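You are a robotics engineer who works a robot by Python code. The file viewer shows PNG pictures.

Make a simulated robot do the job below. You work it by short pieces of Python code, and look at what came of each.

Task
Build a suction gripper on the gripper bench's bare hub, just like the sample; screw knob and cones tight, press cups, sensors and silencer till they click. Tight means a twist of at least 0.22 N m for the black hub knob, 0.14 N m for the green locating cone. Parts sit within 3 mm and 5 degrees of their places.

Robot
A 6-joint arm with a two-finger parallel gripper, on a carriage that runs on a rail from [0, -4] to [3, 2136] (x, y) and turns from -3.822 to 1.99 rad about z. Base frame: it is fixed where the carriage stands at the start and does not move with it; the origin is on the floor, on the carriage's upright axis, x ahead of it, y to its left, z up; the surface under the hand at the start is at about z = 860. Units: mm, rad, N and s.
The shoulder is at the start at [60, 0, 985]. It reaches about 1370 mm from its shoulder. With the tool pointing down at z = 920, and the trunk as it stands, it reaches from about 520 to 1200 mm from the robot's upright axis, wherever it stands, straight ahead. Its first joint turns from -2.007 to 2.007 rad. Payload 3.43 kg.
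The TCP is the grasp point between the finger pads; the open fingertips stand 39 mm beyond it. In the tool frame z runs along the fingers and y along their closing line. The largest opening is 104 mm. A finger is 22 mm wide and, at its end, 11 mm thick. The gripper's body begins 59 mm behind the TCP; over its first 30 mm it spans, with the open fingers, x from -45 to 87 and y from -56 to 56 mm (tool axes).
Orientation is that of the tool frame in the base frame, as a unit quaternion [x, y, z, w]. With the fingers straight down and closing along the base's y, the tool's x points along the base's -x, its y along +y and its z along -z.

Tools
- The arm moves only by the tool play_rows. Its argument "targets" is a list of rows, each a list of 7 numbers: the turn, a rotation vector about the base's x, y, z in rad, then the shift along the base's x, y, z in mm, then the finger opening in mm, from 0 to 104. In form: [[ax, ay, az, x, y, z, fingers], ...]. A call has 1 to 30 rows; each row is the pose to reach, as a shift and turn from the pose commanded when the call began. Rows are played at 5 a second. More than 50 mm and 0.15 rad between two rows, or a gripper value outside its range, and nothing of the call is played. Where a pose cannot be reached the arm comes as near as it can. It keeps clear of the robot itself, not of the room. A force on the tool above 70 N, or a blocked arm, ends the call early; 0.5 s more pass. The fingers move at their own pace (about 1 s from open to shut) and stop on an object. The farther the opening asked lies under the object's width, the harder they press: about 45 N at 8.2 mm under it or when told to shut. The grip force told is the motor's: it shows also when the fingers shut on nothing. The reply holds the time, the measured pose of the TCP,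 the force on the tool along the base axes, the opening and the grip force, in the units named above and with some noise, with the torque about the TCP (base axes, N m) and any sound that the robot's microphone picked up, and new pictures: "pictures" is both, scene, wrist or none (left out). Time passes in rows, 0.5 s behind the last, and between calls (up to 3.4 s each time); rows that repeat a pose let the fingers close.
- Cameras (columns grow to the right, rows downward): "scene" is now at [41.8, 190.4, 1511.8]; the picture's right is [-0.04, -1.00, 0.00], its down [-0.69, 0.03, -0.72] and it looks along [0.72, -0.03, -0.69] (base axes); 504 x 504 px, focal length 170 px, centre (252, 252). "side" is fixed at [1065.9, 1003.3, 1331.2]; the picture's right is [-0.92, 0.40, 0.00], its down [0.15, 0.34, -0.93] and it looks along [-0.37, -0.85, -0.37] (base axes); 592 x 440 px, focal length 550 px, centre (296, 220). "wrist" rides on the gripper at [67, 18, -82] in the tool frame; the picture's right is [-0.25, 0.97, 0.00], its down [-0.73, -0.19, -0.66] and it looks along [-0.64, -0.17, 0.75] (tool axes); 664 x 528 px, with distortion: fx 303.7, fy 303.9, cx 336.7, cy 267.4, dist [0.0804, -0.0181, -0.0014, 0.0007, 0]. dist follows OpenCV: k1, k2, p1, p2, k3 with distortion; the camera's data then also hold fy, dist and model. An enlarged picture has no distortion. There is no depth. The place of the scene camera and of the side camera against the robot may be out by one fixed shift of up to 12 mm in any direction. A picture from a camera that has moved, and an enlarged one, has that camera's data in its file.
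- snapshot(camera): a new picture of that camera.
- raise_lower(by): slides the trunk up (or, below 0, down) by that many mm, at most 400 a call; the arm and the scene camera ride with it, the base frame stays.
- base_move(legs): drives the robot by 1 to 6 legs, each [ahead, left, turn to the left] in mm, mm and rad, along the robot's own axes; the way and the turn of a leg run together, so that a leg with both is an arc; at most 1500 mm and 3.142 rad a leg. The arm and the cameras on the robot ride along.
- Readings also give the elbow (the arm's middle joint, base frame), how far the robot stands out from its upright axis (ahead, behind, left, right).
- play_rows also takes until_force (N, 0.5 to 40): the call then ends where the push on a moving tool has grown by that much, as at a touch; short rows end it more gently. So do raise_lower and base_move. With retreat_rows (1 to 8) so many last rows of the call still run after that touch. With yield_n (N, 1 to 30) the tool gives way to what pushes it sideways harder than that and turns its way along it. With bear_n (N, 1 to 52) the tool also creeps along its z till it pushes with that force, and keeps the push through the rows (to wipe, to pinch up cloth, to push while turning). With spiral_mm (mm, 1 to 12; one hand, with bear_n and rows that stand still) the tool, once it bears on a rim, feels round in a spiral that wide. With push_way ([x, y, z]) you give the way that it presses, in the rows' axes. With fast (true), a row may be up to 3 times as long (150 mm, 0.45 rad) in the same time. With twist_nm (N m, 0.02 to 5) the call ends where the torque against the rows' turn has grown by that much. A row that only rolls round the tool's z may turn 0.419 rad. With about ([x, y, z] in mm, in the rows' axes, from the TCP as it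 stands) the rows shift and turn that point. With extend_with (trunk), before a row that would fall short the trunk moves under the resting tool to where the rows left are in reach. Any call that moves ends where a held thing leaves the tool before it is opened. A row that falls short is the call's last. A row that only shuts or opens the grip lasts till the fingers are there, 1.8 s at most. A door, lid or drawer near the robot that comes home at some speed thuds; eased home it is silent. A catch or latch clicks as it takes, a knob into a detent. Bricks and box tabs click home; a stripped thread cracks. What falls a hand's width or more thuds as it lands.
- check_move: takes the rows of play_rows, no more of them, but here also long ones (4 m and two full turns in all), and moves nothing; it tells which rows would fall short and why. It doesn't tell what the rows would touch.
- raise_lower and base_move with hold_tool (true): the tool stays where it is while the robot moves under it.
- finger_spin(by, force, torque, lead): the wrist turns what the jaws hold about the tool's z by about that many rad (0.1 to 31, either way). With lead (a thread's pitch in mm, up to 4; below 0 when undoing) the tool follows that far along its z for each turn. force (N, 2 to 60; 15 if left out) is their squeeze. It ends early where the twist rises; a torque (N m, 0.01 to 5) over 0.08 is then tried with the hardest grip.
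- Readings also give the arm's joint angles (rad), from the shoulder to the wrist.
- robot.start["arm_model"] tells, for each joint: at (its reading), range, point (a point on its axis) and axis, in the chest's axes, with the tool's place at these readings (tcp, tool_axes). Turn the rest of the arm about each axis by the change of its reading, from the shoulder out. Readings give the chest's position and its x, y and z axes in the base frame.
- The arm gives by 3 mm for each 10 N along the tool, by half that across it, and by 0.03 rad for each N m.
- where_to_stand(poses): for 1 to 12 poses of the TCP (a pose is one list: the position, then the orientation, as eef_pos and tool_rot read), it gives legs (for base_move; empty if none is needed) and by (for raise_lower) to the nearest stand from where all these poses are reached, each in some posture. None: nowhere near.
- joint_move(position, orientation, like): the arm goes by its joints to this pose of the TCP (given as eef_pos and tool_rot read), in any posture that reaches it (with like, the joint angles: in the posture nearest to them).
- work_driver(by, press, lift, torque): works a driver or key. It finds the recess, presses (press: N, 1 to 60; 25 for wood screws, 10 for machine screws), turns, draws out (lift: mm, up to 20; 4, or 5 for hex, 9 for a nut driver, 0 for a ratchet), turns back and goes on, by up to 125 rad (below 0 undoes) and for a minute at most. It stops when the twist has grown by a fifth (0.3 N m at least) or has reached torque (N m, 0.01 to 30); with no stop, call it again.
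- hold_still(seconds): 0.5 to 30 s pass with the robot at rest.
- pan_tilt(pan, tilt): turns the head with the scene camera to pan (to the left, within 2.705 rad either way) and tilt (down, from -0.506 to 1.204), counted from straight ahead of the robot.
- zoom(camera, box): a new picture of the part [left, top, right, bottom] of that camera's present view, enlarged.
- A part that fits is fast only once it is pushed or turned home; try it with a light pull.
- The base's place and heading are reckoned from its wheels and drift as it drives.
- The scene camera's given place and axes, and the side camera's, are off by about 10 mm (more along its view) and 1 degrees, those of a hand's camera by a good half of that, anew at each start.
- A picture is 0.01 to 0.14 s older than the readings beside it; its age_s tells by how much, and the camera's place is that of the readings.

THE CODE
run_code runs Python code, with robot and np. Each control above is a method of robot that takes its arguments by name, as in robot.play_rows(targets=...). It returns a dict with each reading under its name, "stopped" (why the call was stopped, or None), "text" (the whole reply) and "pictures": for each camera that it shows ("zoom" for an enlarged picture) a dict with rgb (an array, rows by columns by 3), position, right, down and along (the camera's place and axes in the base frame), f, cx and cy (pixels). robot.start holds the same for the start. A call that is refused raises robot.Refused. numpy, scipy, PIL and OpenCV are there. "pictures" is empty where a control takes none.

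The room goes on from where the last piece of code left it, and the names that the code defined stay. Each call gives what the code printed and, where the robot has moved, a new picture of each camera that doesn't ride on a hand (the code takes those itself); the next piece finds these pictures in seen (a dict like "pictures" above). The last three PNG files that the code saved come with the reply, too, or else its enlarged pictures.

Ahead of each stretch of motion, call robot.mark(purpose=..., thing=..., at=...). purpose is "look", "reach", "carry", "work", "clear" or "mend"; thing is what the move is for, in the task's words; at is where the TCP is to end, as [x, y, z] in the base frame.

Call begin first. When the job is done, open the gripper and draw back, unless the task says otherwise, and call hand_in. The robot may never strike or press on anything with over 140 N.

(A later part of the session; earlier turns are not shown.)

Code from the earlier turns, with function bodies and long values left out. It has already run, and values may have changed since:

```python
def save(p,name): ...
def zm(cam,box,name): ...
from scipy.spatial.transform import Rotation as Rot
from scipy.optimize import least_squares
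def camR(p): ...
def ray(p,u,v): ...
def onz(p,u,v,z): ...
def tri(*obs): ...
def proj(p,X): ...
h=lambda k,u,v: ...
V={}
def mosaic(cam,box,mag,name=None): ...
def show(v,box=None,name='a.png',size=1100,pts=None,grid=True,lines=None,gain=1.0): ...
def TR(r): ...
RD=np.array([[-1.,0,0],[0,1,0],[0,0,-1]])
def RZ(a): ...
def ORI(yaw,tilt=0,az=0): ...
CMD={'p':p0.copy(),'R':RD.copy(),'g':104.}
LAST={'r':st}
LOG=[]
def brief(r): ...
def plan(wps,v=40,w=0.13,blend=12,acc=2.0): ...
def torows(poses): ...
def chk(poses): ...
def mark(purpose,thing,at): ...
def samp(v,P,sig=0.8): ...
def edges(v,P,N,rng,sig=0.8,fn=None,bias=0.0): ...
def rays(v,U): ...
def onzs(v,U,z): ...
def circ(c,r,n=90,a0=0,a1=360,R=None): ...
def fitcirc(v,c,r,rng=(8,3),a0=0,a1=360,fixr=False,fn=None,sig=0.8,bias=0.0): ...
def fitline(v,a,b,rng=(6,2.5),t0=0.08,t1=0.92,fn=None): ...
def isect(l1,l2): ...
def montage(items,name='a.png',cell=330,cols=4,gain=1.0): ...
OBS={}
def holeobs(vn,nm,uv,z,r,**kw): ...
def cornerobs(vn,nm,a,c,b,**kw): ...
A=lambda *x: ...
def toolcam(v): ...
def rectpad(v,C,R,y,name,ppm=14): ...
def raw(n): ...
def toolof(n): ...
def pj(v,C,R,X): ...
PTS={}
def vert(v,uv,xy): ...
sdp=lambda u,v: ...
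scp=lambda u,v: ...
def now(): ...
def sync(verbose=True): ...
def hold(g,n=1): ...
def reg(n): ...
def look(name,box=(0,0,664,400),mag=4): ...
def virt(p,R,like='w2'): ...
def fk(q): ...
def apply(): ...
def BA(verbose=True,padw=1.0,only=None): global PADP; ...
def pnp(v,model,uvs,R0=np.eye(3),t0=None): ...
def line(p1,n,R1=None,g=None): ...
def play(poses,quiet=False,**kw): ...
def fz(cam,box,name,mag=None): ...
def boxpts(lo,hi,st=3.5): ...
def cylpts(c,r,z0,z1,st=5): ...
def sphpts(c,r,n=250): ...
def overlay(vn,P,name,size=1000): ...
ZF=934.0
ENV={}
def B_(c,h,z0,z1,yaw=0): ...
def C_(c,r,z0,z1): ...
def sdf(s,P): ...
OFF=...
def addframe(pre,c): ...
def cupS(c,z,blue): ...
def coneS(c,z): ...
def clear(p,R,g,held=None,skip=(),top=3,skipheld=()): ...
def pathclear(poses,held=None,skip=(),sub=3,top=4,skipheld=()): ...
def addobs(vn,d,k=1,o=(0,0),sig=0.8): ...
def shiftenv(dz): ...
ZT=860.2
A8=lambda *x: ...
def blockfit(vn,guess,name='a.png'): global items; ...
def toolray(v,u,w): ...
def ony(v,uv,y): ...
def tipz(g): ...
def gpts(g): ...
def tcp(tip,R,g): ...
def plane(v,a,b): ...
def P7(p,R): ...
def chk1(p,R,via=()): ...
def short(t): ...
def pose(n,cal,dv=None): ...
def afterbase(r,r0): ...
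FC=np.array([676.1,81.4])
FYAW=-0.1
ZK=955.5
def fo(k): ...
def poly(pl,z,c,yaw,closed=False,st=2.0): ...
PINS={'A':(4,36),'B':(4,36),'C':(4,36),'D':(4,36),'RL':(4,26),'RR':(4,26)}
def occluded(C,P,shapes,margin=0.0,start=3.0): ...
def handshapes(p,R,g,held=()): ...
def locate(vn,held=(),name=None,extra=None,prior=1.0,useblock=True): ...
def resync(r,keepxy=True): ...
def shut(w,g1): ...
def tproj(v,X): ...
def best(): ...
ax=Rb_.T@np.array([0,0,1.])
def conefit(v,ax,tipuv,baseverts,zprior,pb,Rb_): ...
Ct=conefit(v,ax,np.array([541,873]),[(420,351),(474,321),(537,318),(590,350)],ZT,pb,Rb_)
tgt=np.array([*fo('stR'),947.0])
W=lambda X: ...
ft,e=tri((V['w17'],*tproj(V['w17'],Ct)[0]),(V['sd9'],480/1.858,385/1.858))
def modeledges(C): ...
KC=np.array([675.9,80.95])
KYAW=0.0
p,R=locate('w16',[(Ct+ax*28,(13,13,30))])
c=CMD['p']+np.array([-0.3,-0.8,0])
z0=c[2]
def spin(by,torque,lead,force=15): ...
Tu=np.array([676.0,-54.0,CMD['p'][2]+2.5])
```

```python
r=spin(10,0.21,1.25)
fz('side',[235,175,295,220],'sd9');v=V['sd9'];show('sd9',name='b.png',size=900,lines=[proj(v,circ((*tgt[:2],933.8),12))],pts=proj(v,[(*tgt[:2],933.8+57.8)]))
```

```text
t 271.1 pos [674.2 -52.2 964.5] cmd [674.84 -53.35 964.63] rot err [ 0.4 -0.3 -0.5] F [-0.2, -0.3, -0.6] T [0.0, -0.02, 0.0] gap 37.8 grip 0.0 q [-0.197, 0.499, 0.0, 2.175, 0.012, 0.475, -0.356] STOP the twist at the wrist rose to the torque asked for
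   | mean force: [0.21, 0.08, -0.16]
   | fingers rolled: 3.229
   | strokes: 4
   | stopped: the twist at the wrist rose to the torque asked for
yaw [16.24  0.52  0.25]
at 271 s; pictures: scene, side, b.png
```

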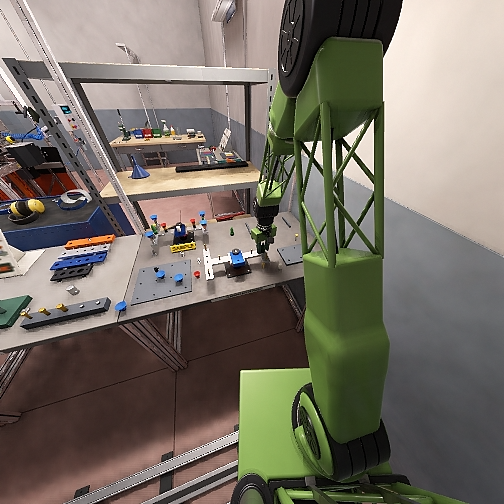

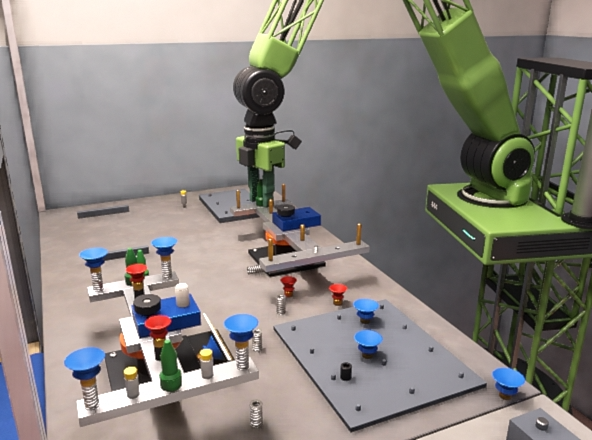

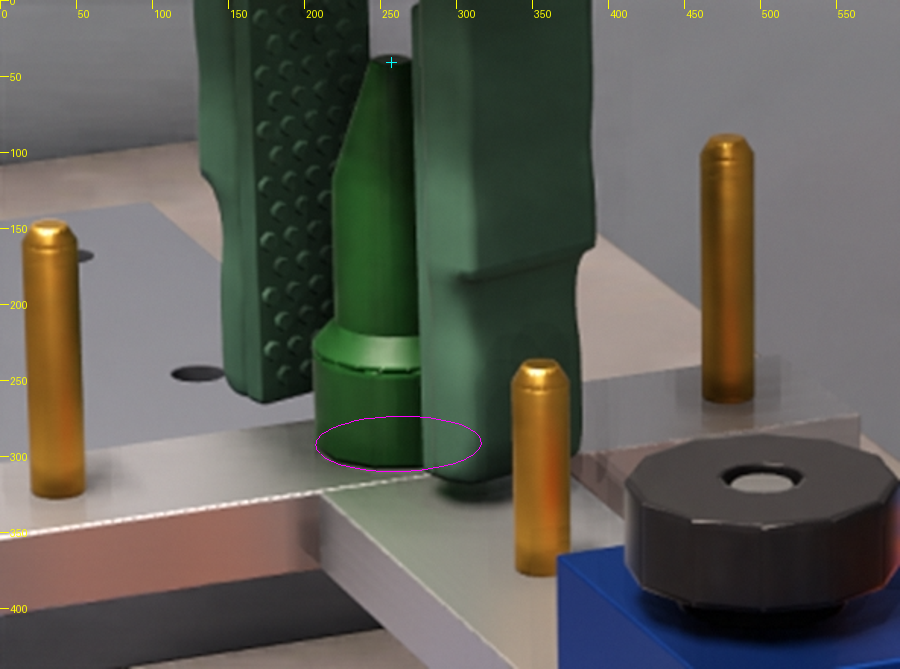

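```python
ENV['coneR']=coneS(fo('stR'),933.8)
ENV['rails']=[B_((980,-63),(62,5),ZT,876),B_((980,-332),(62,5),ZT,876)]
c1=PTS['cone1'].copy();Rc=ORI(20);Tc=tcp((c1[0],c1[1],ZT+8.5),Rc,24.6)+[0,0,0.7]
p=CMD['p'].copy()
ps=plan([(p+[0,0,75],ORI(17),38,24),(p+[60,20,82],Rc,38),(Tc+[-25,-8,105],Rc,38),(Tc+[0,0,62],Rc,38,28),(Tc+[0,0,15],Rc,38,22),(Tc,Rc,37,10)]);print(pathclear(ps,top=6));
t=robot.check_move(targets=torows(ps))['text'];print(t)
if t.startswith('every'):
    mark('reach','green locating cone',Tc)
    r=play(ps);r=shut(24.6,14)
    look('w18',(255,110,421,380),4);show('w18',name='a.png',size=1000)
```

```text
[(6.2, 'fing', 'cone1', 16), (6.4, 'fing', 'coneR', 0), (6.7, 'fing', 'table', 16), (6.8, 'fing', 'frame', 0), (14.8, 'fing', 'stR', 0), (16.2, 'fing', 'stemRR', 0)]
every row is in reach
t 274.8 pos [952.8  50.7 891.6] cmd [952.11  50.23 892.52] rot err [ 2.7 -3.6 -3.3] F [-0.1, -0.3, 0.1] T [-0.01, -0.02, -0.02] gap 37.8 grip 0.0 q [-0.333, 0.845, 0.0, 1.541, 0.003, 0.752, -0.276]  
   | joints allow a turn about the tool's z of: [3.142, -2.618]
t 276.2 pos [952.9  50.8 891.3] cmd [952.11  50.23 892.52] rot err [ 2.7 -3.6 -3.3] F [-0.1, -1.0, -0.2] T [-0.02, 0.03, 0.02] gap 24.8 grip 41.8 q [-0.333, 0.845, 0.0, 1.541, 0.003, 0.752, -0.276]  
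   | mean force: [-0.04, -0.07, -0.26]
   | joints allow a turn about the tool's z of: [3.142, -2.618]
w18 tool [952.75  49.12 891.27] -cmd [ 0.64 -1.11 -1.25] rot mrad [ 1.43 -5.24  0.54]
at 276 s; pictures: scene, side, a.png
```

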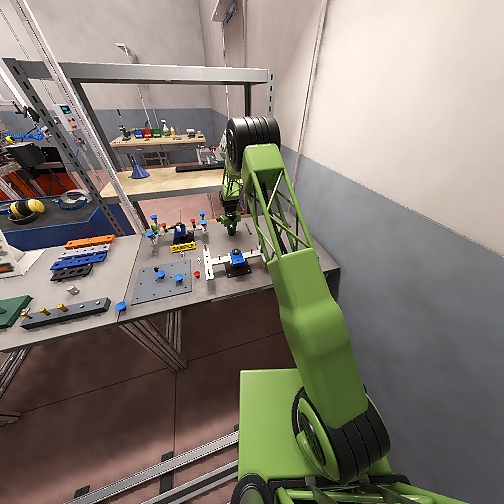

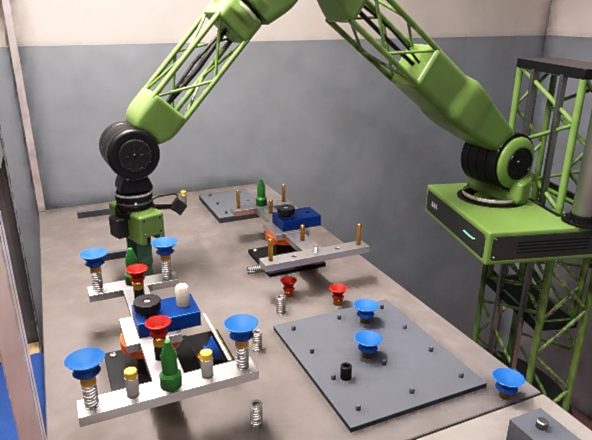

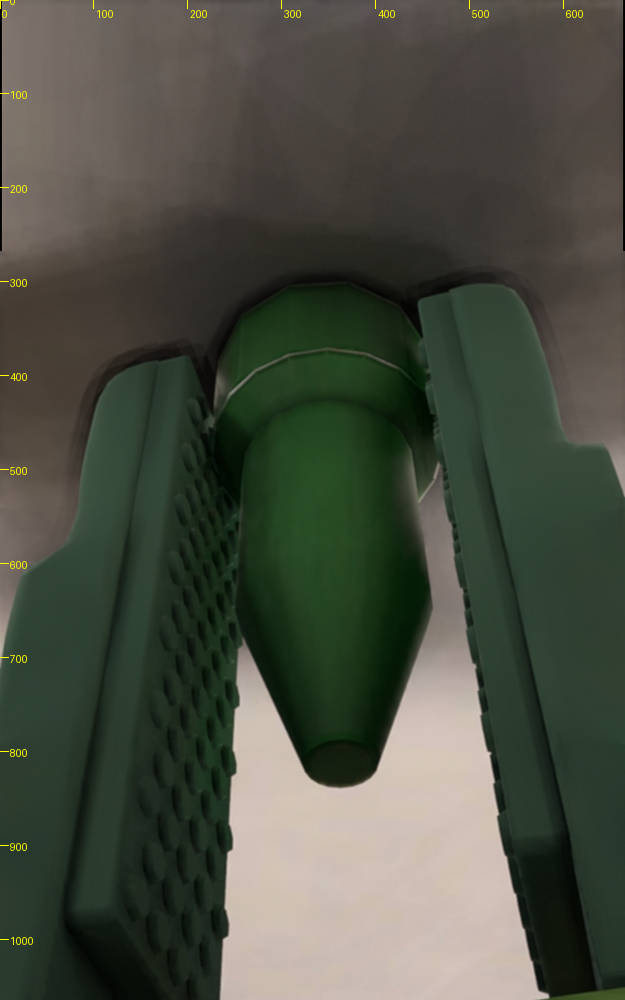

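```python
v=V['w18'];k=1000/v['rgb'].shape[0];pb,Rb_=best();ax=Rb_.T@np.array([0,0,1.]);print(ax*1000)
Ct=conefit(v,ax,np.array([341,764])/k,[np.array(q)/k for q in[(241,316),(290,285),(350,283),(401,311)]],ZT,pb,Rb_)
HCn=np.r_[cylpts((0,0),12.3,0,17),cylpts((0,0),8.3,17,57)]@Rb_+Ct
ENV.pop('cone1',None)
tgt=np.array([*fo('stL'),947.0]);print(tgt)
dh=0.265;Rq=ORI(20+np.degrees(dh));Tq=tgt-Rq@Ct
pre=RZ(-np.degrees(dh))@(Tq+[6,-2,58]);print(pre)
ps=plan([(Tc+[0,0,30],Rc,14,16),(Tc+[-50,-5,135],Rc,14,34),(pre,Rc,14)])
sw=[(RZ(a)@pre,RZ(a)@Rc,14) for a in np.linspace(0,np.degrees(dh),8)[1:]]
pc=pathclear(ps+sw,HCn,top=6);print(pc)
mark('carry','green locating cone',Tq)
r0=play(ps)
r=robot.base_move(legs=[[0,0,dh]]);LAST['r']=r;afterbase(r,r0);print(r['stopped'])
Rq=CMD['R'];Tq=tgt-Rq@Ct
ps=plan([(Tq+[0,0,30],Rq,14,25),(Tq+[0,0,6],Rq,14,11)]);print(pathclear(ps,HCn));r=play(ps)
look('w19',(90,0,600,380),3)
p,R=locate('w19',[(Ct+ax*28,(13,13,30))],'a.png');print('foot err',p+R@Ct-tgt)
def sidezoom(X,name='sd9',w=56):
    u=proj(dict(V['sd0'],f=549.7,cx=296.,cy=220.),X)[0];hh=w*440/592
    l=int(np.clip(u[0]-w/2,0,592-w));t=int(np.clip(u[1]-hh*.6,0,440-hh-1));return fz('side',[l,t,l+w,t+int(round(hh))],name)
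v=sidezoom(tgt+[0,0,10]);show('sd9',name='b.png',size=900,lines=[proj(v,circ(p+R@Ct,12)),proj(v,circ(tgt,3))])
```

```text
[  -3.23    0.28 -999.99]
foot [ 0.3  -0.11 31.11 11.98] res [-0.49 -0.24  0.34  0.25 -0.1  -0.54 -0.08 -0.57  0.55]
[676.33 215.9  947.  ]
[ 714.78   27.93 1036.11]
[(2.3, 'held', 'table', 0), (12.4, 'fing', 'table', 0), (32.1, 'held', 'knob', 13), (41.9, 'fing', 'knob', 13), (44.9, 'fing', 'stud', 13)]
t 279.1 pos [ 715.6   27.1 1035.9] cmd [ 714.78   27.93 1036.11] rot err [ 2.7 -3.6 -3.3] F [0.7, -0.2, -0.2] T [-0.02, 0.06, 0.01] gap 24.8 grip 42.4 q [-0.326, 0.449, 0.0, 2.037, 0.003, 0.653, -0.284]  
   | joints allow a turn about the tool's z of: [3.316, -2.618]
turned 0.26544744693602373 cmd [ 682.42  214.47 1036.11] eef [683.2, 213.7, 1035.6]
None
[(9.6, 'held', 'stL', 4), (15.9, 'fing', 'stL', 4), (19.4, 'held', 'frame', 4), (29.5, 'fing', 'frame', 4)]
t 281.8 pos [677.4 216.9 984.8] cmd [676.52 216.17 984.11] rot err [ 3.1 -3.2 -0.7] F [0.5, 0.6, -0.8] T [0.01, 0.01, -0.01] gap 24.8 grip 42.2 q [-0.33, 0.503, 0.0, 2.087, 0.005, 0.548, -0.281]  
   | joints allow a turn about the tool's z of: [3.316, -2.618]
w19 tool [678.1  216.14 984.22] -cmd [ 1.58 -0.03  0.12] rot mrad [ 3.3  -0.7   0.04]
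w19 located: n 163 good 161 dv [-1.19 -1.14  1.41 -0.17  0.05 -0.12] +- [0.16 0.1  0.23] mad 0.21 true-cmd [ 0.39 -1.17  1.52]
foot err [ 0.41 -1.07  7.52]
at 282 s; pictures: scene, side, a.png, b.png
```

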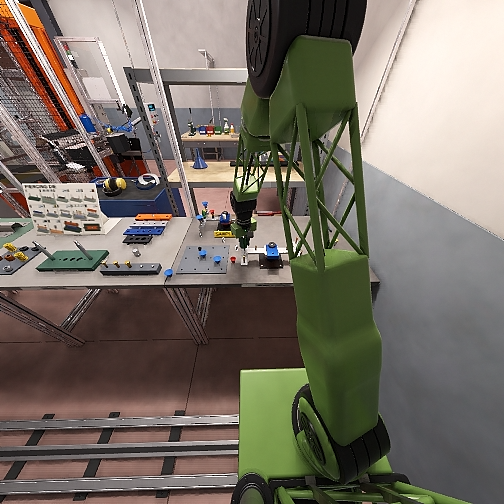

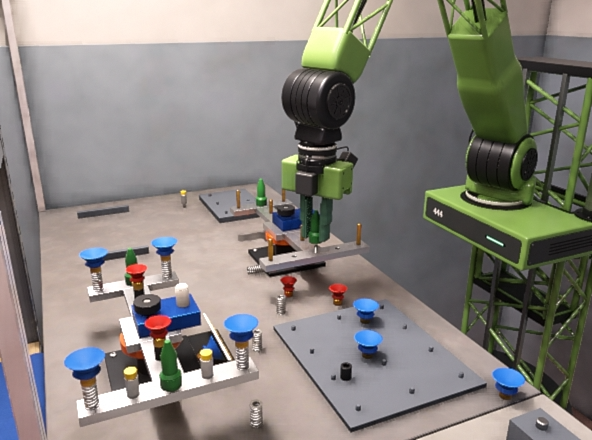

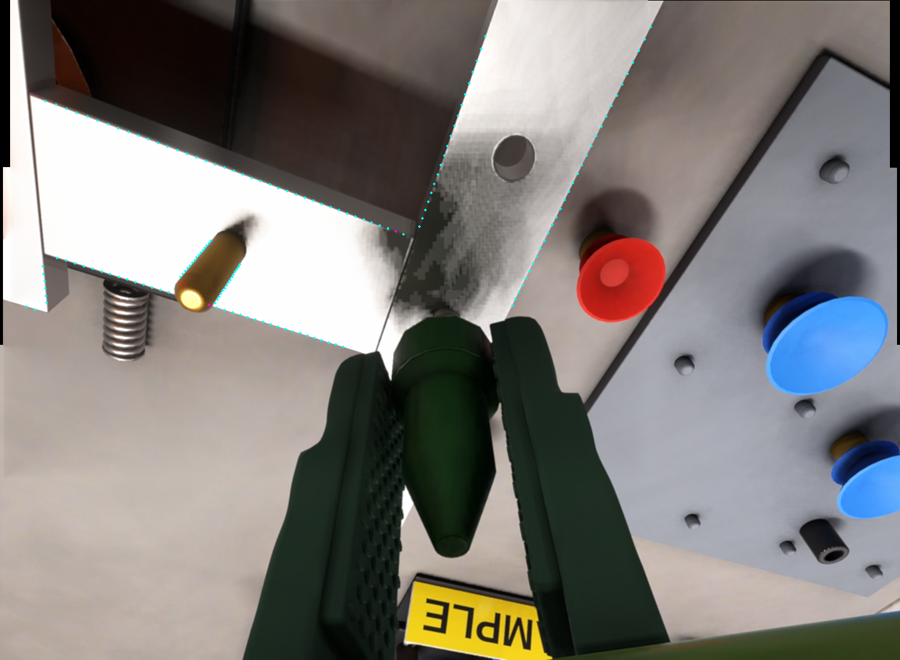

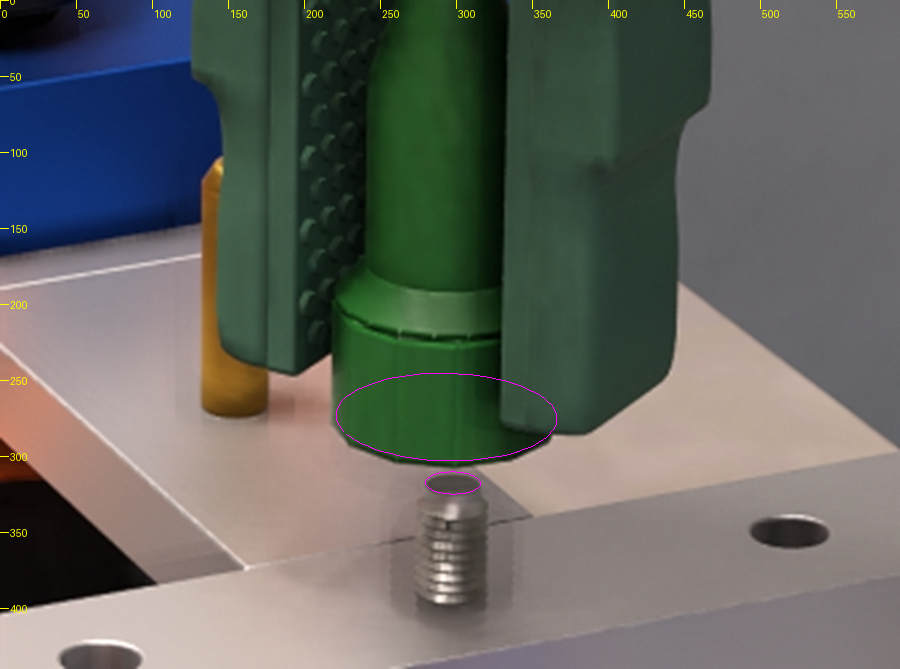

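```python
c=CMD['p']+np.array([-0.8,1.0,0]);z0=c[2]
r=play([(c+[0,0,-d],CMD['R'],14) for d in(2,4.5,7,9.5,12,14,16,18,20,22)],until_force=6)
print('went down',z0-CMD['p'][2])
if 12<z0-CMD['p'][2]<18:
    mark('work','green locating cone',CMD['p']-[0,0,5])
    r=spin(31,0.21,1.25)
    if not r['stopped']: r=spin(10,0.21,1.25)
v=sidezoom(tgt+[0,0,15],w=70);show('sd9',name='b.png',size=900,lines=[proj(v,circ((*tgt[:2],933.8),12))],pts=proj(v,[(*tgt[:2],933.8+57.8)]))
```

```text
t 283.8 pos [676.  216.7 970.4] cmd [675.72 217.17 970.4 ] rot err [ 3.1 -3.2 -0.7] F [1.5, -1.1, 0.3] T [-0.02, 0.0, -0.04] gap 24.8 grip 42.0 q [-0.332, 0.52, 0.0, 2.1, 0.005, 0.518, -0.279] STOP stopped in row 8: the force on the tool changed by as much as was asked; the commanded pose now lies on the row's line, as far along as the tool got
   | joints allow a turn about the tool's z of: [3.316, -2.618]
   | stopped in row 8: the force on the tool changed by as much as was asked; the commanded pose now lies on the row's line, as far along as the tool got
went down 13.70834686736282
t 351.3 pos [675.6 216.5 964. ] cmd [674.82 217.47 964.09] rot err [-0.4 -0.4 -1.3] F [0.2, 0.3, -0.2] T [-0.02, -0.01, -0.02] gap 37.5 grip 0.1 q [-0.333, 0.527, 0.0, 2.105, 0.002, 0.508, 2.697]  
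   | mean force: [-0.08, -0.56, -0.46]
   | fingers rolled: 21.817
   | strokes: 8
yaw [-135.26   -0.08    0.07]
t 379.4 pos [676. 217. 962.] cmd [675.8  216.69 962.4 ] rot err [ 0.5  0.6 -1.2] F [-0.8, -1.2, -0.3] T [-0.04, 0.01, 0.0] gap 37.0 grip 0.0 q [-0.332, 0.529, 0.0, 2.107, 0.012, 0.499, -0.305] STOP the twist at the wrist rose to the torque asked for
   | mean force: [0.02, 0.0, 0.13]
   | fingers rolled: 3.229
   | strokes: 4
   | stopped: the twist at the wrist rose to the torque asked for
yaw [36.18 -0.25  0.41]
at 379 s; pictures: scene, side, b.png
```

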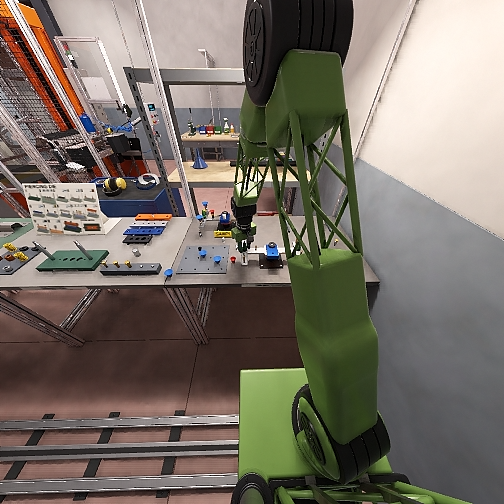

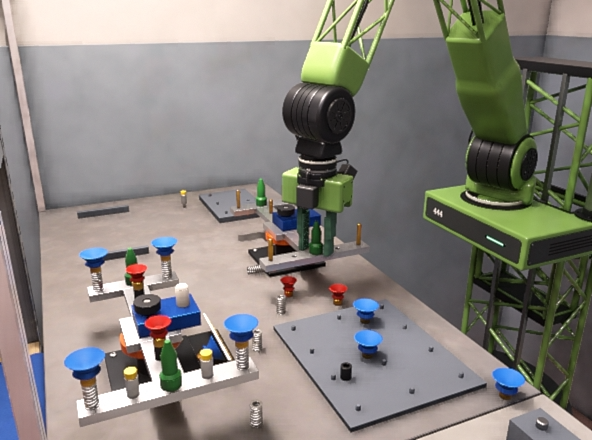

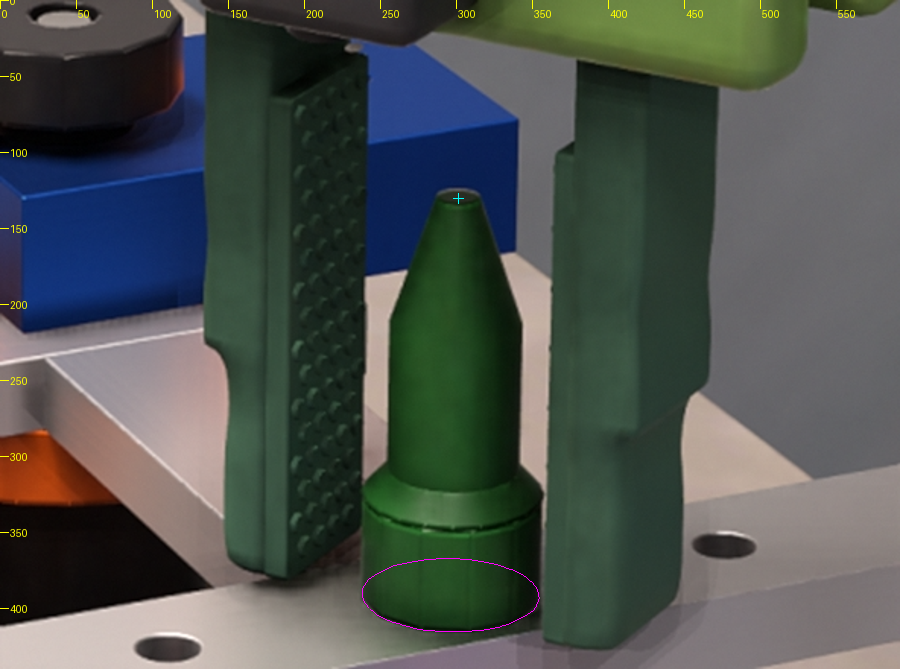

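```python
ENV['coneL']=coneS(fo('stL'),933.8)
fz('side',[255,272,355,346],'sdA');show('sdA',name='a.png',size=1184)
fz('side',[322,295,422,390],'sdB');show('sdB',name='b.png',size=1000)
fz('scene',[194,200,254,260],'scB');show('scB',name='c.png',size=1008)
```

```text
at 379 s; pictures: a.png, b.png, c.png
```

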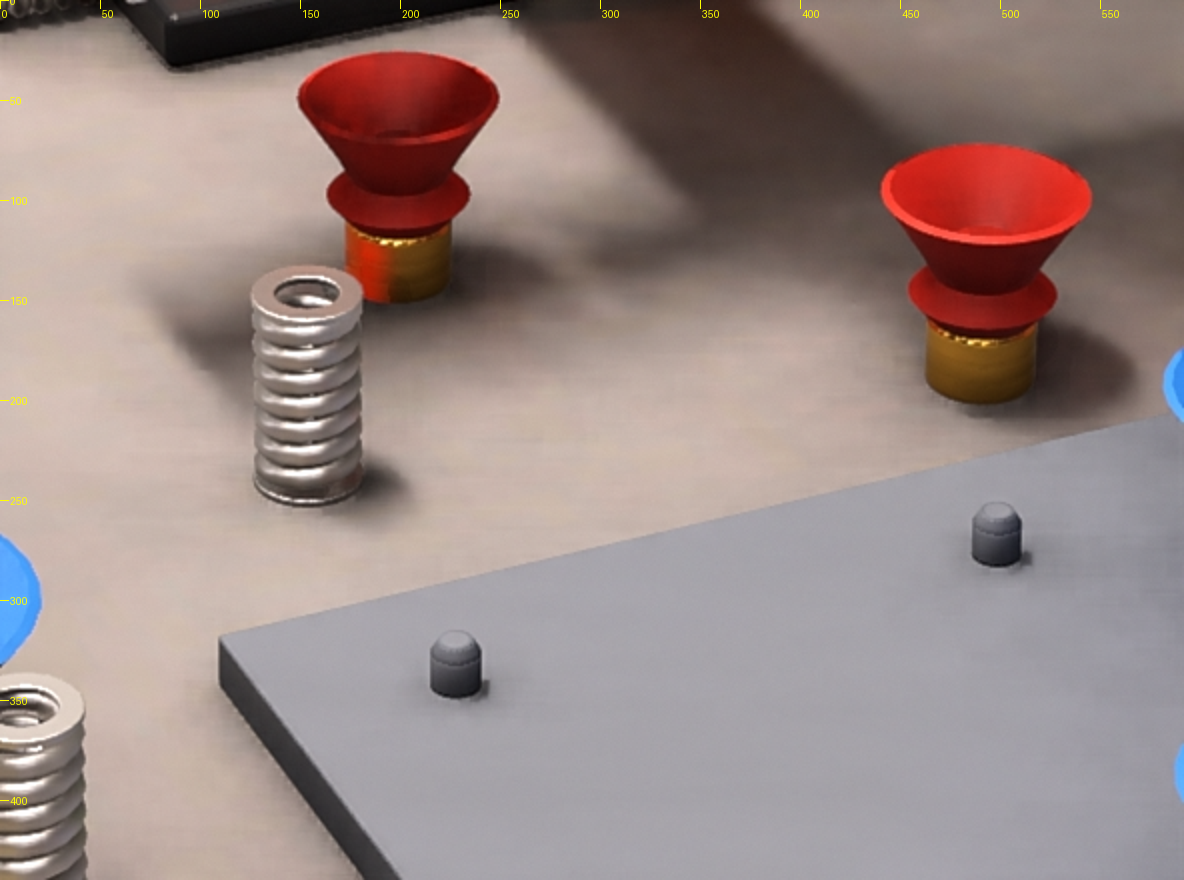

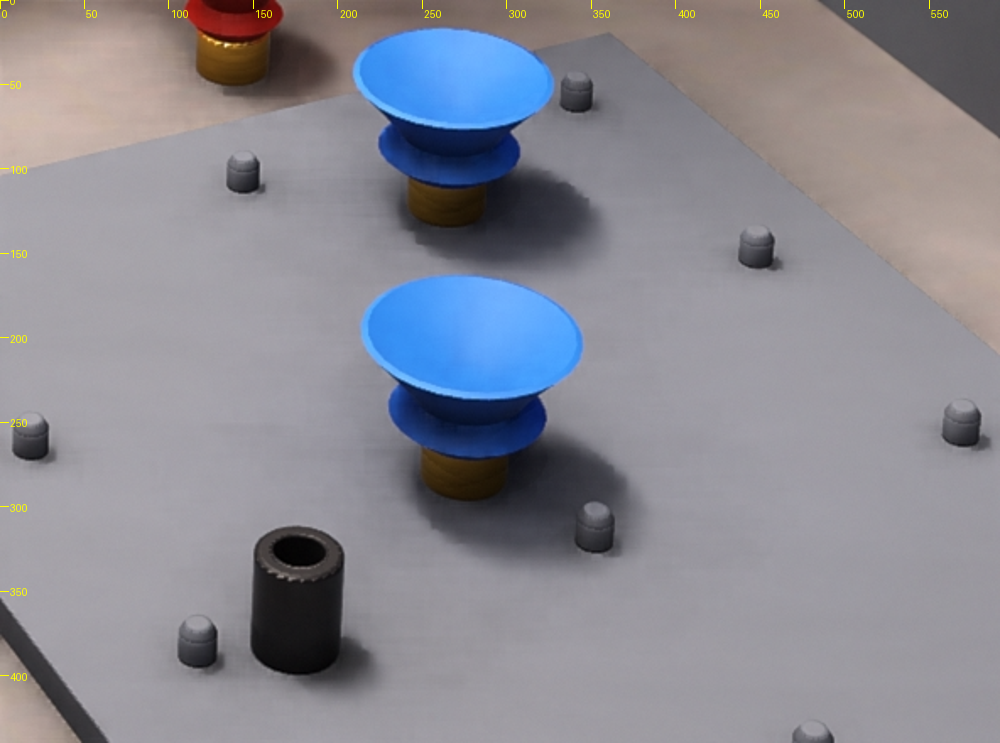

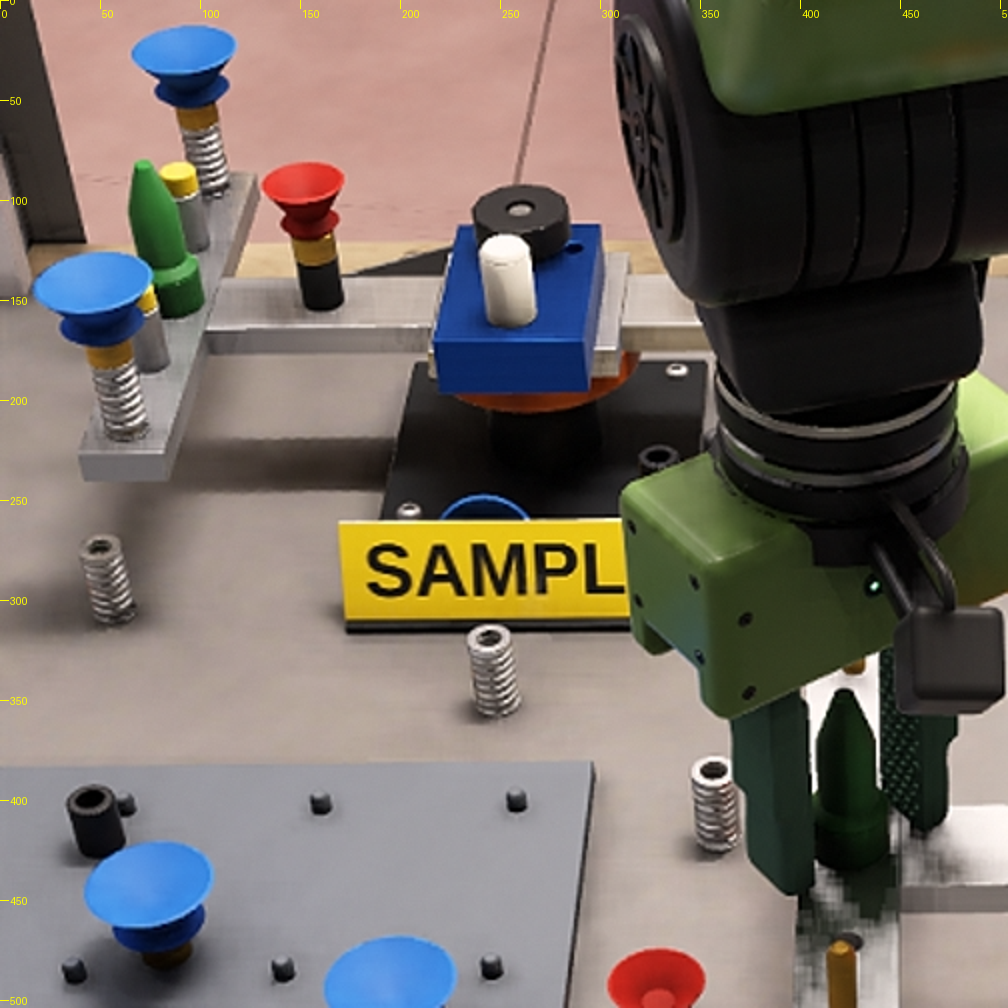

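```python
def rimfit(obs,z0,r0,rng=(6,3)):
    """rim circle seen in several views: returns centre and radius"""
    z=z0
    for it in range(3):
        os_=[fitcirc(V[vn],onzs(V[vn],uv,z)[0],r0,rng=rng,**(kw[0] if kw else {})) for vn,uv,*kw in obs]
        X,e=tri(*[(V[o[0]],*q['uv']) for o,q in zip(obs,os_)]);z=X[2]
    return X,[round(q['r'],2) for q in os_],e
k19=900/V['w19']['rgb'].shape[1];kB=1000/592
print('red2',*rimfit([('sdA',np.array((986,193))/2),('w19',np.array((621,280))/k19)],892,14.2))
print('blue1',*rimfit([('sdB',np.array((453,79))/kB),('w19',np.array((826,345))/k19)],900,20.3))
print('blue2',*rimfit([('sdB',np.array((472,337))/kB),('scB',np.array((149,883))/2)],900,20.3,rng=(3,2)))
print('spring3',*rimfit([('sdA',np.array((307,293))/2),('scB',np.array((712,769))/2)],890,7.2,rng=(3,2)))
print('spacer1',*tri((V['sdB'],298/kB,551/kB),(V['scB'],91/2,799/2),(V['w19'],832/k19,551/k19)))
print('red1',*tri((V['sdA'],398/2,97/2),(V['sc_sample'],748/2,750/2)))
for n in('spring1_top','spring2_top','spring3_top','spacer1_top','traycorner','S_red','S_blue','S_sil','S_cone','S_knob','S_screw','sign_tl','sign_tr'):print(n,PTS[n])
def prof(vn,k,c,lst):
    v=V[vn];out=[]
    for nm,(u0,v0),(u1,v1) in lst:
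        um,vm=(u0+u1)/2/k,(v0+v1)/2/k;z,e=vert(v,(um,vm),c);a,b=onzs(v,[(u0/k,v0/k),(u1/k,v1/k)],z);out.append('%s z=%.1f r=%.2f'%(nm,z,np.linalg.norm(a-b)/2))
    print(out)
prof('sdA',2,(663.9,276.6),[('lip',(881,192),(1092,197)),('bell',(908,293),(1057,296)),('brasstop',(927,322),(1038,324)),('foot',(925,377),(1035,379))])
prof('sdB',kB,(702,435),[('lip',(361,330),(583,344)),('bell',(388,408),(546,419)),('foot',(421,472),(507,477))])
prof('sdB',kB,(754,466),[('top',(254,551),(343,555)),('foot',(251,644),(340,649))])
prof('sdA',2,(763.3,263.8),[('top',(251,292),(363,294)),('foot',(253,479),(363,480))])
print('spacer2',onz(V['sc_sample'],597/2,471/2,888),onz(V['scB'],659/2,456/2,888))
print('peg',onz(V['sdB'],198/kB,622/kB,874),'tray',onz(V['sdB'],610/kB,33/kB,866.5),onz(V['sd_near'],972/2,655/2,866.5))
```

```text
red2 [663.09 276.16 889.92] [np.float64(14.99), np.float64(14.93)] [0.01 0.01]
blue1 [656.82 355.49 897.97] [np.float64(19.92), np.float64(19.99)] [0.01 0.01]
blue2 [701.4  436.72 897.96] [np.float64(19.91), np.float64(19.87)] [0.14 0.14]
spring3 [762.87 263.51 889.53] [np.float64(7.96), np.float64(4.47)] [0. 0.]
spacer1 [753.32 467.27 886.88] [0.37 1.15 1.28]
red1 [729.47 216.06 891.45] [1.14 1.14]
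spring1_top [890.35 491.49 889.87]
spring2_top [835.55 345.68 889.87]
spring3_top [763.41 263.65 889.87]
spacer1_top [753.92 467.56 887.69]
traycorner [794.14 308.39 866.17]
S_red [984.82 418.6  984.5 ]
S_blue [900.36 475.8  994.23]
S_sil [937.78 340.51 984.99]
S_cone [984.95 475.42 991.32]
S_knob [984.78 340.21 972.86]
S_screw [1032.95  291.81  872.52]
sign_tl [894.24 405.5  895.87]
sign_tr [894.99 275.56 896.07]
['lip z=890.2 r=15.02', 'bell z=874.0 r=10.68', 'brasstop z=869.4 r=7.97', 'foot z=860.4 r=7.92']
['lip z=897.1 r=19.90', 'bell z=880.8 r=14.27', 'foot z=867.7 r=7.82']
['top z=886.2 r=7.57', 'foot z=867.0 r=7.64']
['top z=889.8 r=7.76', 'foot z=860.2 r=7.71']
spacer2 [947.07 293.75 888.  ] [947.87 293.23 888.  ]
peg [769.68 462.05 874.  ] tray [585.39 305.73 866.5 ] [586.59 551.41 866.5 ]
at 379 s; pictures: none, as the robot has not moved
```

```python
def cupS(c,z,blue): return [C_(c,8,z,z+10),C_(c,14.3 if blue else 10.7,z+9,z+22),C_(c,20 if blue else 15,z+22,z+30)]
SC=np.array([984.8,340.3]);addframe('S_',SC)
for k in 'ABCD':ENV['S_cup'+k]=[C_(SC+OFF[k],8,ZF,964)]+cupS(SC+OFF[k],964,True)
for k in('RL','RR'):ENV['S_cup'+k]=[C_(SC+OFF[k],8,ZF,954)]+cupS(SC+OFF[k],954,False)
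for k in('stL','stR'):ENV['S_cone'+k]=coneS(SC+OFF[k],ZF)
for k in('s1','s2'):ENV['S_'+k]=[C_(SC+OFF[k],7,ZF,ZF+33)]
ENV['S_block']=[B_(SC+[-23,0],(41,27),ZF,955.5),C_(SC,18,955,973),C_(SC+[-47,0],9.3,955,985)]
ENV['S_base'][0]=B_(SC,(60,60),ZT,868.5);ENV['base']=[B_(FC,(60,60),ZT,868.5),C_(FC,20,ZT,912),C_(FC,37.5,910,922)]
print('signfoot',onz(V['sd_s1'],711/2,403/2,864),onz(V['scB'],347/2,622/2,864),onz(V['sd_s1'],500/2,443/2,868),'sign bottom',vert(V['scB'],(347/2,620/2),(884,405)))
ENV['sign']=[B_((892,340.5),(4.5,65),ZT,896.3),B_((886,340.5),(3,65),ZT,880),B_((903,340.5),(22,65),ZT,864)]
ENV['tray']=[B_((690,430),(104,124),ZT,868)]+[C_((x,y),3.5,868,876) for x in(770,690,610) for y in(335,398.5,462,525.5)]
LOC=dict(spring1=(890.3,491.3,ZT),spring2=(835.5,345.6,ZT),spring3=(763.0,263.6,ZT),spacer1=(753.6,467.4,868),spacer2=(947.5,293.5,868.3),red1=(729.3,216.0,ZT),red2=(663.1,276.2,ZT),blue1=(656.8,355.5,868),blue2=(701.4,436.7,868),blue3=(*onz(V['sd_near'],1060/2,628/2,890)[:2],ZT))
print(LOC['blue3'])
for k,c in LOC.items():
    ENV[k]=[C_(c,8,c[2],c[2]+30)] if 'spring' in k else [C_(c,7.8,c[2],c[2]+20)] if 'spacer' in k else cupS(c,c[2],'blue' in k)
ENV['spring4']=[B_((753,115),(15,8),ZT,ZT+16)];ENV['blue4']=[B_((910,358),(16,20),864,902)]
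HEAD=lambda:np.arctan2(LAST['r']['chest axes'][0][1],LAST['r']['chest axes'][0][0])
JI=[0,1,3,4,5,6]
def ik(p,R,q0,h):
    Rh=RZ(-np.degrees(h));p=Rh@p;R=Rh@R;q=np.array(q0,float)
    def err(q):
        a,b=fk(q);return np.r_[p-a,300*Rot.from_matrix(R@b.T).as_rotvec()]
    for it in range(30):
        e=err(q)
        if np.linalg.norm(e)<0.05:break
        J=np.array([(e-err(q+1e-5*np.eye(7)[j]))/1e-5 for j in JI]).T
        d=np.linalg.solve(J.T@J+4*np.eye(6),J.T@e);q[JI]+=d*min(1,0.3/np.abs(d).max())
    return q
def joints(poses,h=None,q=None,say=True):
    h=HEAD() if h is None else h;q=LAST['r']['joint angles'] if q is None else q;Q=[np.array(q)]
    for p,R,g in poses: Q.append(ik(p,R,Q[-1],h))
    Q=np.array(Q);st_=np.abs(np.diff(Q,axis=0)).max(0)
    if say: print('J1 %.3f..%.3f J4max %.2f J5 %.2f..%.2f J6 %.2f..%.2f J7 %.2f..%.2f | step J5 %.2f J7 %.2f | end'%(Q[:,0].min(),Q[:,0].max(),Q[:,3].max(),Q[:,4].min(),Q[:,4].max(),Q[:,5].min(),Q[:,5].max(),Q[:,6].min(),Q[:,6].max(),st_[4],st_[6]),Q[-1])
    return Q
def search(tip,w,g,skip,tilts,azs,sides=(0,),n=5,need=9):
    out=[]
    for tilt in tilts:
        for az in azs:
            for sd in sides:
                R=ORI(az+sd,tilt,az);T=tcp(tip,R,w)
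                c=min(clear(T-d*R[:,2],R,g,skip=skip,top=1)[0] for d in(0,15,40))
                out.append((c[0],tilt,az,sd,c[1],c[2]))
    for tilt in tilts: print('  ',sorted([o for o in out if o[1]==tilt],reverse=True)[:n])
for k,tl,azs in[('spring3',(0,10,20),(-120,-90,-60,-30,0)),('spring2',(0,),(-30,0,30)),('spring1',(15,25,35),(-90,-60,-45,-30,0)),('spacer2',(20,30,40),(0,15,30,45,60))]:
    c=LOC[k];print(k);search((c[0],c[1],c[2]+(14 if 'spring' in k else 9)),16,28,('table',k) if k!='spacer2' else (k,'S_base'),tl,azs,n=3)
```

```text
signfoot [875.78 277.96 864.  ] [878.08 404.92 864.  ] [925.3  281.02 868.  ] sign bottom (np.float64(860.588488042862), np.float64(1.2517088142434487))
(np.float64(574.7136700511161), np.float64(574.7882403767021), 860.2)
spring3
   [(-0.1, 0, -60, 0, 'box', 'stemA'), (-1.1, 0, -90, 0, 'box', 'stemA'), (-2.2, 0, 0, 0, 'body', 'stemA')]
   [(14.7, 10, -90, 0, 'box', 'stemA'), (9.3, 10, -120, 0, 'box', 'stemA'), (7.9, 10, -60, 0, 'box', 'stemA')]
   [(23.4, 20, -90, 0, 'fing', 'red1'), (20.7, 20, -120, 0, 'fing', 'tray'), (16.8, 20, -60, 0, 'fing', 'red1')]
spring2
   [(30.7, 0, 0, 0, 'fing', 'tray'), (19.8, 0, 30, 0, 'fing', 'tray'), (19.8, 0, -30, 0, 'fing', 'tray')]
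spring1
   [(-5.9, 15, -30, 0, 'box', 'S_cupB'), (-5.9, 15, -45, 0, 'box', 'S_cupB'), (-5.9, 15, -60, 0, 'box', 'S_cupB')]
   [(1.3, 25, -60, 0, 'box', 'S_cupB'), (0.8, 25, -45, 0, 'box', 'S_cupB'), (-0.0, 25, -30, 0, 'box', 'S_cupB')]
   [(17.7, 35, -60, 0, 'fing', 'S_frame'), (17.0, 35, -45, 0, 'fing', 'S_frame'), (15.9, 35, -30, 0, 'box', 'S_cupB')]
spacer2
   [(-4.0, 20, 30, 0, 'body', 'S_cupD'), (-5.1, 20, 60, 0, 'body', 'S_cupRR'), (-5.1, 20, 45, 0, 'body', 'S_cupD')]
   [(0.1, 30, 15, 0, 'fing', 'S_block'), (-3.8, 30, 30, 0, 'body', 'S_cupD'), (-4.0, 30, 0, 0, 'fing', 'S_block')]
   [(8.2, 40, 15, 0, 'fing', 'table'), (5.0, 40, 0, 0, 'fing', 'S_block'), (-3.9, 40, 30, 0, 'body', 'S_cupD')]
at 379 s; pictures: none, as the robot has not moved
```

```python
ENV['sign']=[B_((892,340.5),(4,65),880,896.3),B_((886,340.5),(4.5,65),ZT,882),B_((901,340.5),(24,65),ZT,864)]
keep=dict(ENV)
for k in('spring1','spring2','spring3','spring4','spacer1','spacer2'):ENV.pop(k)
for k in 'ABCD':ENV['spr'+k]=[C_(fo(k),8,934,964)]
for k in('RL','RR'):ENV['spc'+k]=[C_(fo(k),8,934,954)]
print('red1');search((*LOC['red1'][:2],ZT+20),30,42,('red1',),(35,45,50,55),(-135,-120,-105,-90,-75,-60,90,105,120,135),n=3)
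for k in('red1','red2','blue1','blue2','blue3','blue4'):ENV.pop(k)
for k in 'ABCD':ENV['cup'+k]=cupS(fo(k),964,True)
for k in('RL','RR'):ENV['cup'+k]=cupS(fo(k),954,False)
sn=PTS['sensor_near'];print('sensN',sn);search((sn[0],sn[1],ZT+21),14,25,('sensN',),(40,45,50,55),(-90,-75,-60,-45,-30,-15,0,20,40,60,90),n=3)
ENV.clear();ENV.update(keep)
```

```text
red1
   [(0.8, 35, -90, 0, 'fing', 'frame'), (-4.9, 35, -105, 0, 'fing', 'frame'), (-5.1, 35, 105, 0, 'fing', 'frame')]
   [(8.0, 45, -90, 0, 'fing', 'frame'), (1.0, 45, -75, 0, 'fing', 'frame'), (1.0, 45, -105, 0, 'fing', 'frame')]
   [(10.0, 50, -90, 0, 'fing', 'table'), (4.5, 50, -75, 0, 'fing', 'frame'), (4.5, 50, -105, 0, 'fing', 'frame')]
   [(2.6, 55, -120, 0, 'fing', 'frame'), (2.5, 55, 120, 0, 'fing', 'frame'), (-0.3, 55, -75, 0, 'cam', 'tray')]
sensN [629.34 -43.84 903.58]
   [(3.0, 40, -30, 0, 'fing', 'frame'), (2.1, 40, -15, 0, 'fing', 'frame'), (0.8, 40, -45, 0, 'body', 'block')]
   [(6.3, 45, -30, 0, 'fing', 'frame'), (5.7, 45, -15, 0, 'fing', 'frame'), (3.9, 45, 0, 0, 'fing', 'frame')]
   [(9.6, 50, -30, 0, 'fing', 'frame'), (9.1, 50, -15, 0, 'fing', 'frame'), (7.6, 50, 0, 0, 'fing', 'frame')]
   [(10.7, 55, 0, 0, 'fing', 'table'), (10.7, 55, -15, 0, 'fing', 'table'), (7.7, 55, 40, 0, 'fing', 'frame')]
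at 379 s; pictures: none, as the robot has not moved
```

```python
c=LOC['spring2'];Rs=ORI(0);Ts=tcp((c[0],c[1],ZT+14),Rs,16)
dh=0.232;p=CMD['p'].copy();Rpre=ORI(-5)
pre=np.array([790,185,1042.])
ps=plan([(p+[0,0,72],ORI(33),38,24),(pre,Rpre,56)])
sw=[(RZ(a)@pre,RZ(a)@Rpre,56) for a in np.linspace(0,np.degrees(dh),8)[1:]]
print(pathclear(ps+sw))
mark('clear','green locating cone',p+[0,0,72]);r0=play(ps)
mark('reach','spring',Ts)
r=robot.base_move(legs=[[0,0,dh]]);LAST['r']=r;afterbase(r,r0);print(r['stopped'],HEAD())
ps=plan([(Ts+[-8,0,105],Rs,64),(Ts+[0,0,72],Rs,64,22)]);print(pathclear(ps));r=play(ps)
look('w20',(60,30,620,400),4);show('w20',name='a.png',size=1400)
```

```text
[(4.7, 'fing', 'frame', 0), (5.2, 'fing', 'coneL', 0), (13.9, 'fing', 'stL', 0), (21.3, 'fing', 'stemRL', 0)]
t 381.9 pos [ 789.7  186.7 1041.7] cmd [ 790.  185. 1042.] rot err [ 2.2  3.9 -4.8] F [-0.2, -0.2, -0.8] T [0.01, -0.04, -0.01] gap 55.6 grip 0.0 q [-0.243, 0.545, 0.0, 1.817, 0.005, 0.784, 0.337]  
   | joints allow a turn about the tool's z of: [2.618, -3.316]
turned 0.2294492759703558 cmd [ 727.22  359.83 1042.  ] eef [727.4, 359.8, 1044.2]
None 0.2345492363029018
[(52.3, 'fing', 'spring2', 5), (57.8, 'fing', 'sign', 5), (58.8, 'fing', 'blue4', 5), (74.3, 'fing', 'S_block', 5)]
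t 384.9 pos [836.7 345.5 967.7] cmd [835.5 345.6 967.6] rot err [2. 6. 0.] F [0.8, -0.5, -0.3] T [0.01, -0.06, -0.04] gap 63.7 grip 0.0 q [-0.168, 0.717, 0.0, 1.639, 0.005, 0.791, 0.398]  
   | joints allow a turn about the tool's z of: [2.618, -3.316]
w20 tool [836.27 344.97 968.23] -cmd [ 0.77 -0.63  0.63] rot mrad [0.98 6.78 1.29]
at 385 s; pictures: scene, side, a.png
```

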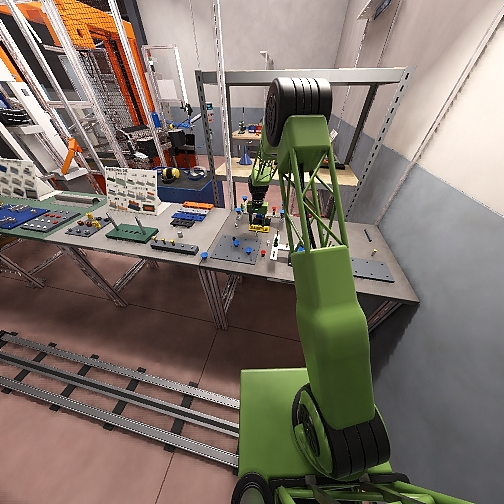

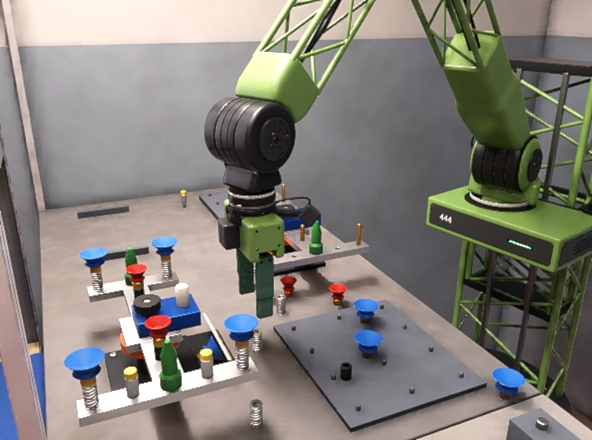

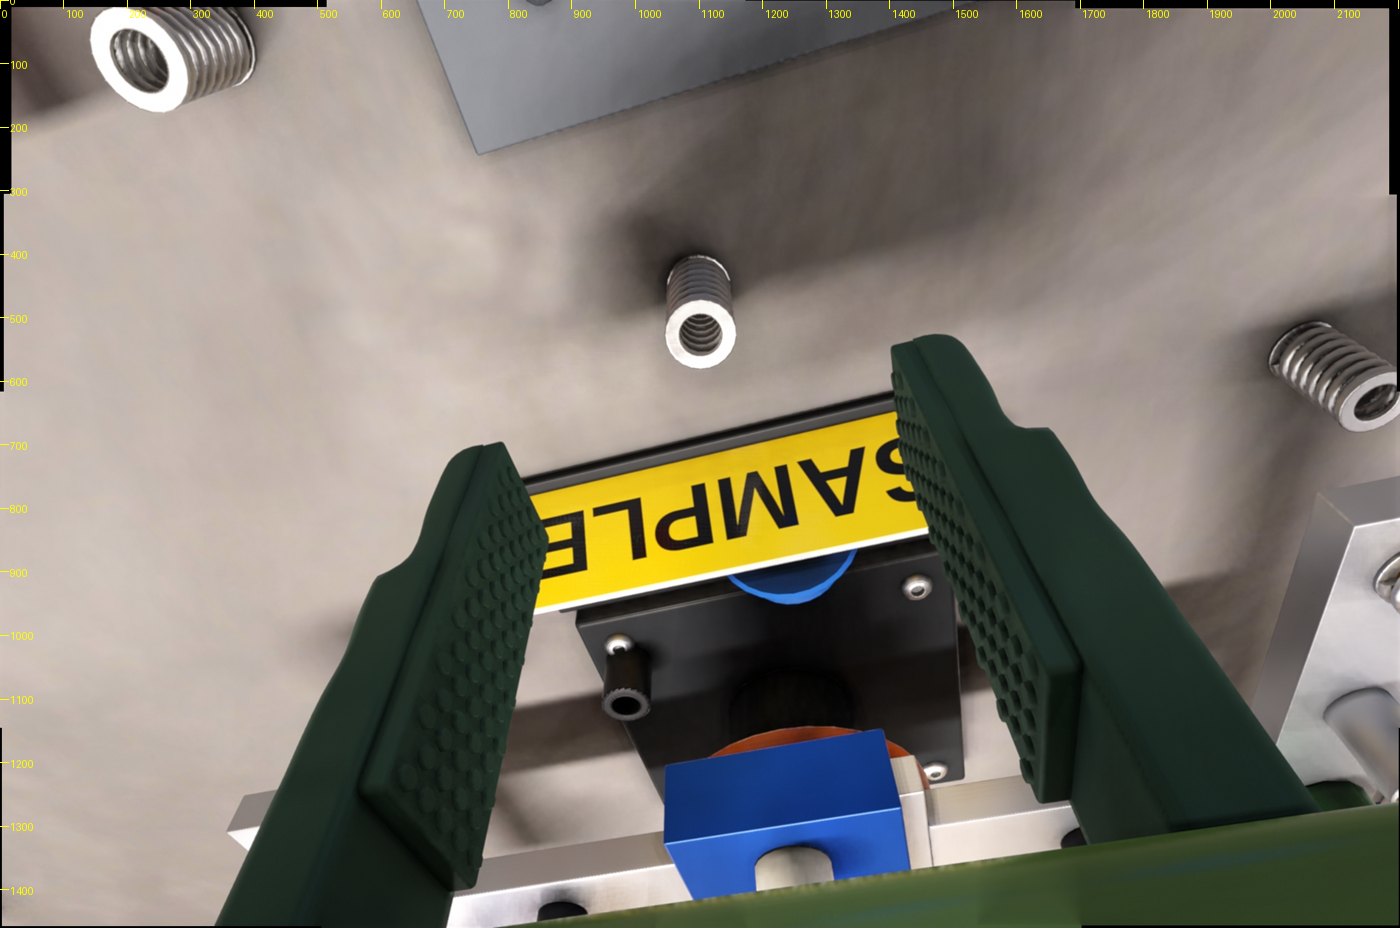

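```python
CMD['R']=Rot.from_rotvec(np.array([1.8,5,-1])/1000).as_matrix()@CMD['R']
v=V['w20'];k=1400/v['rgb'].shape[1]
for nm,uv,z,r in[('spring2',(701,334),890,7.9),('spring3',(139,58),890,7.9),('spring1',(1373,401),890,4.8),('spacer2',(626,704),888.3,4.5)]:
    o=fitcirc(v,onzs(v,np.array(uv)/k,z)[0],r);print(nm,o['c'],round(o['r'],2),round(o['mad'],2),LOC[nm])
print('screws',onzs(v,np.array([(917,587),(936,771),(619,644)])/k,872))
show('w20',[1050,760,1450,1000],'a.png',size=1200,gain=1.4)
fz('side',[185,312,245,372],'sdC');show('sdC',name='b.png',size=1184,gain=1.4)
```

```text
spring2 [835.53 345.26 890.  ] 7.54 0.14 (835.5, 345.6, 860.2)
spring3 [763.36 263.61 890.  ] 7.59 0.18 (763.0, 263.6, 860.2)
spring1 [891.08 491.75 890.  ] 4.58 0.25 (890.3, 491.3, 860.2)
spacer2 [947.74 292.26 888.3 ] 4.54 0.26 (947.5, 293.5, 868.3)
screws [[ 936.62  387.99  872.  ]
 [1032.6   388.33  872.  ]
 [ 935.92  292.69  872.  ]]
at 385 s; pictures: a.png, b.png
```

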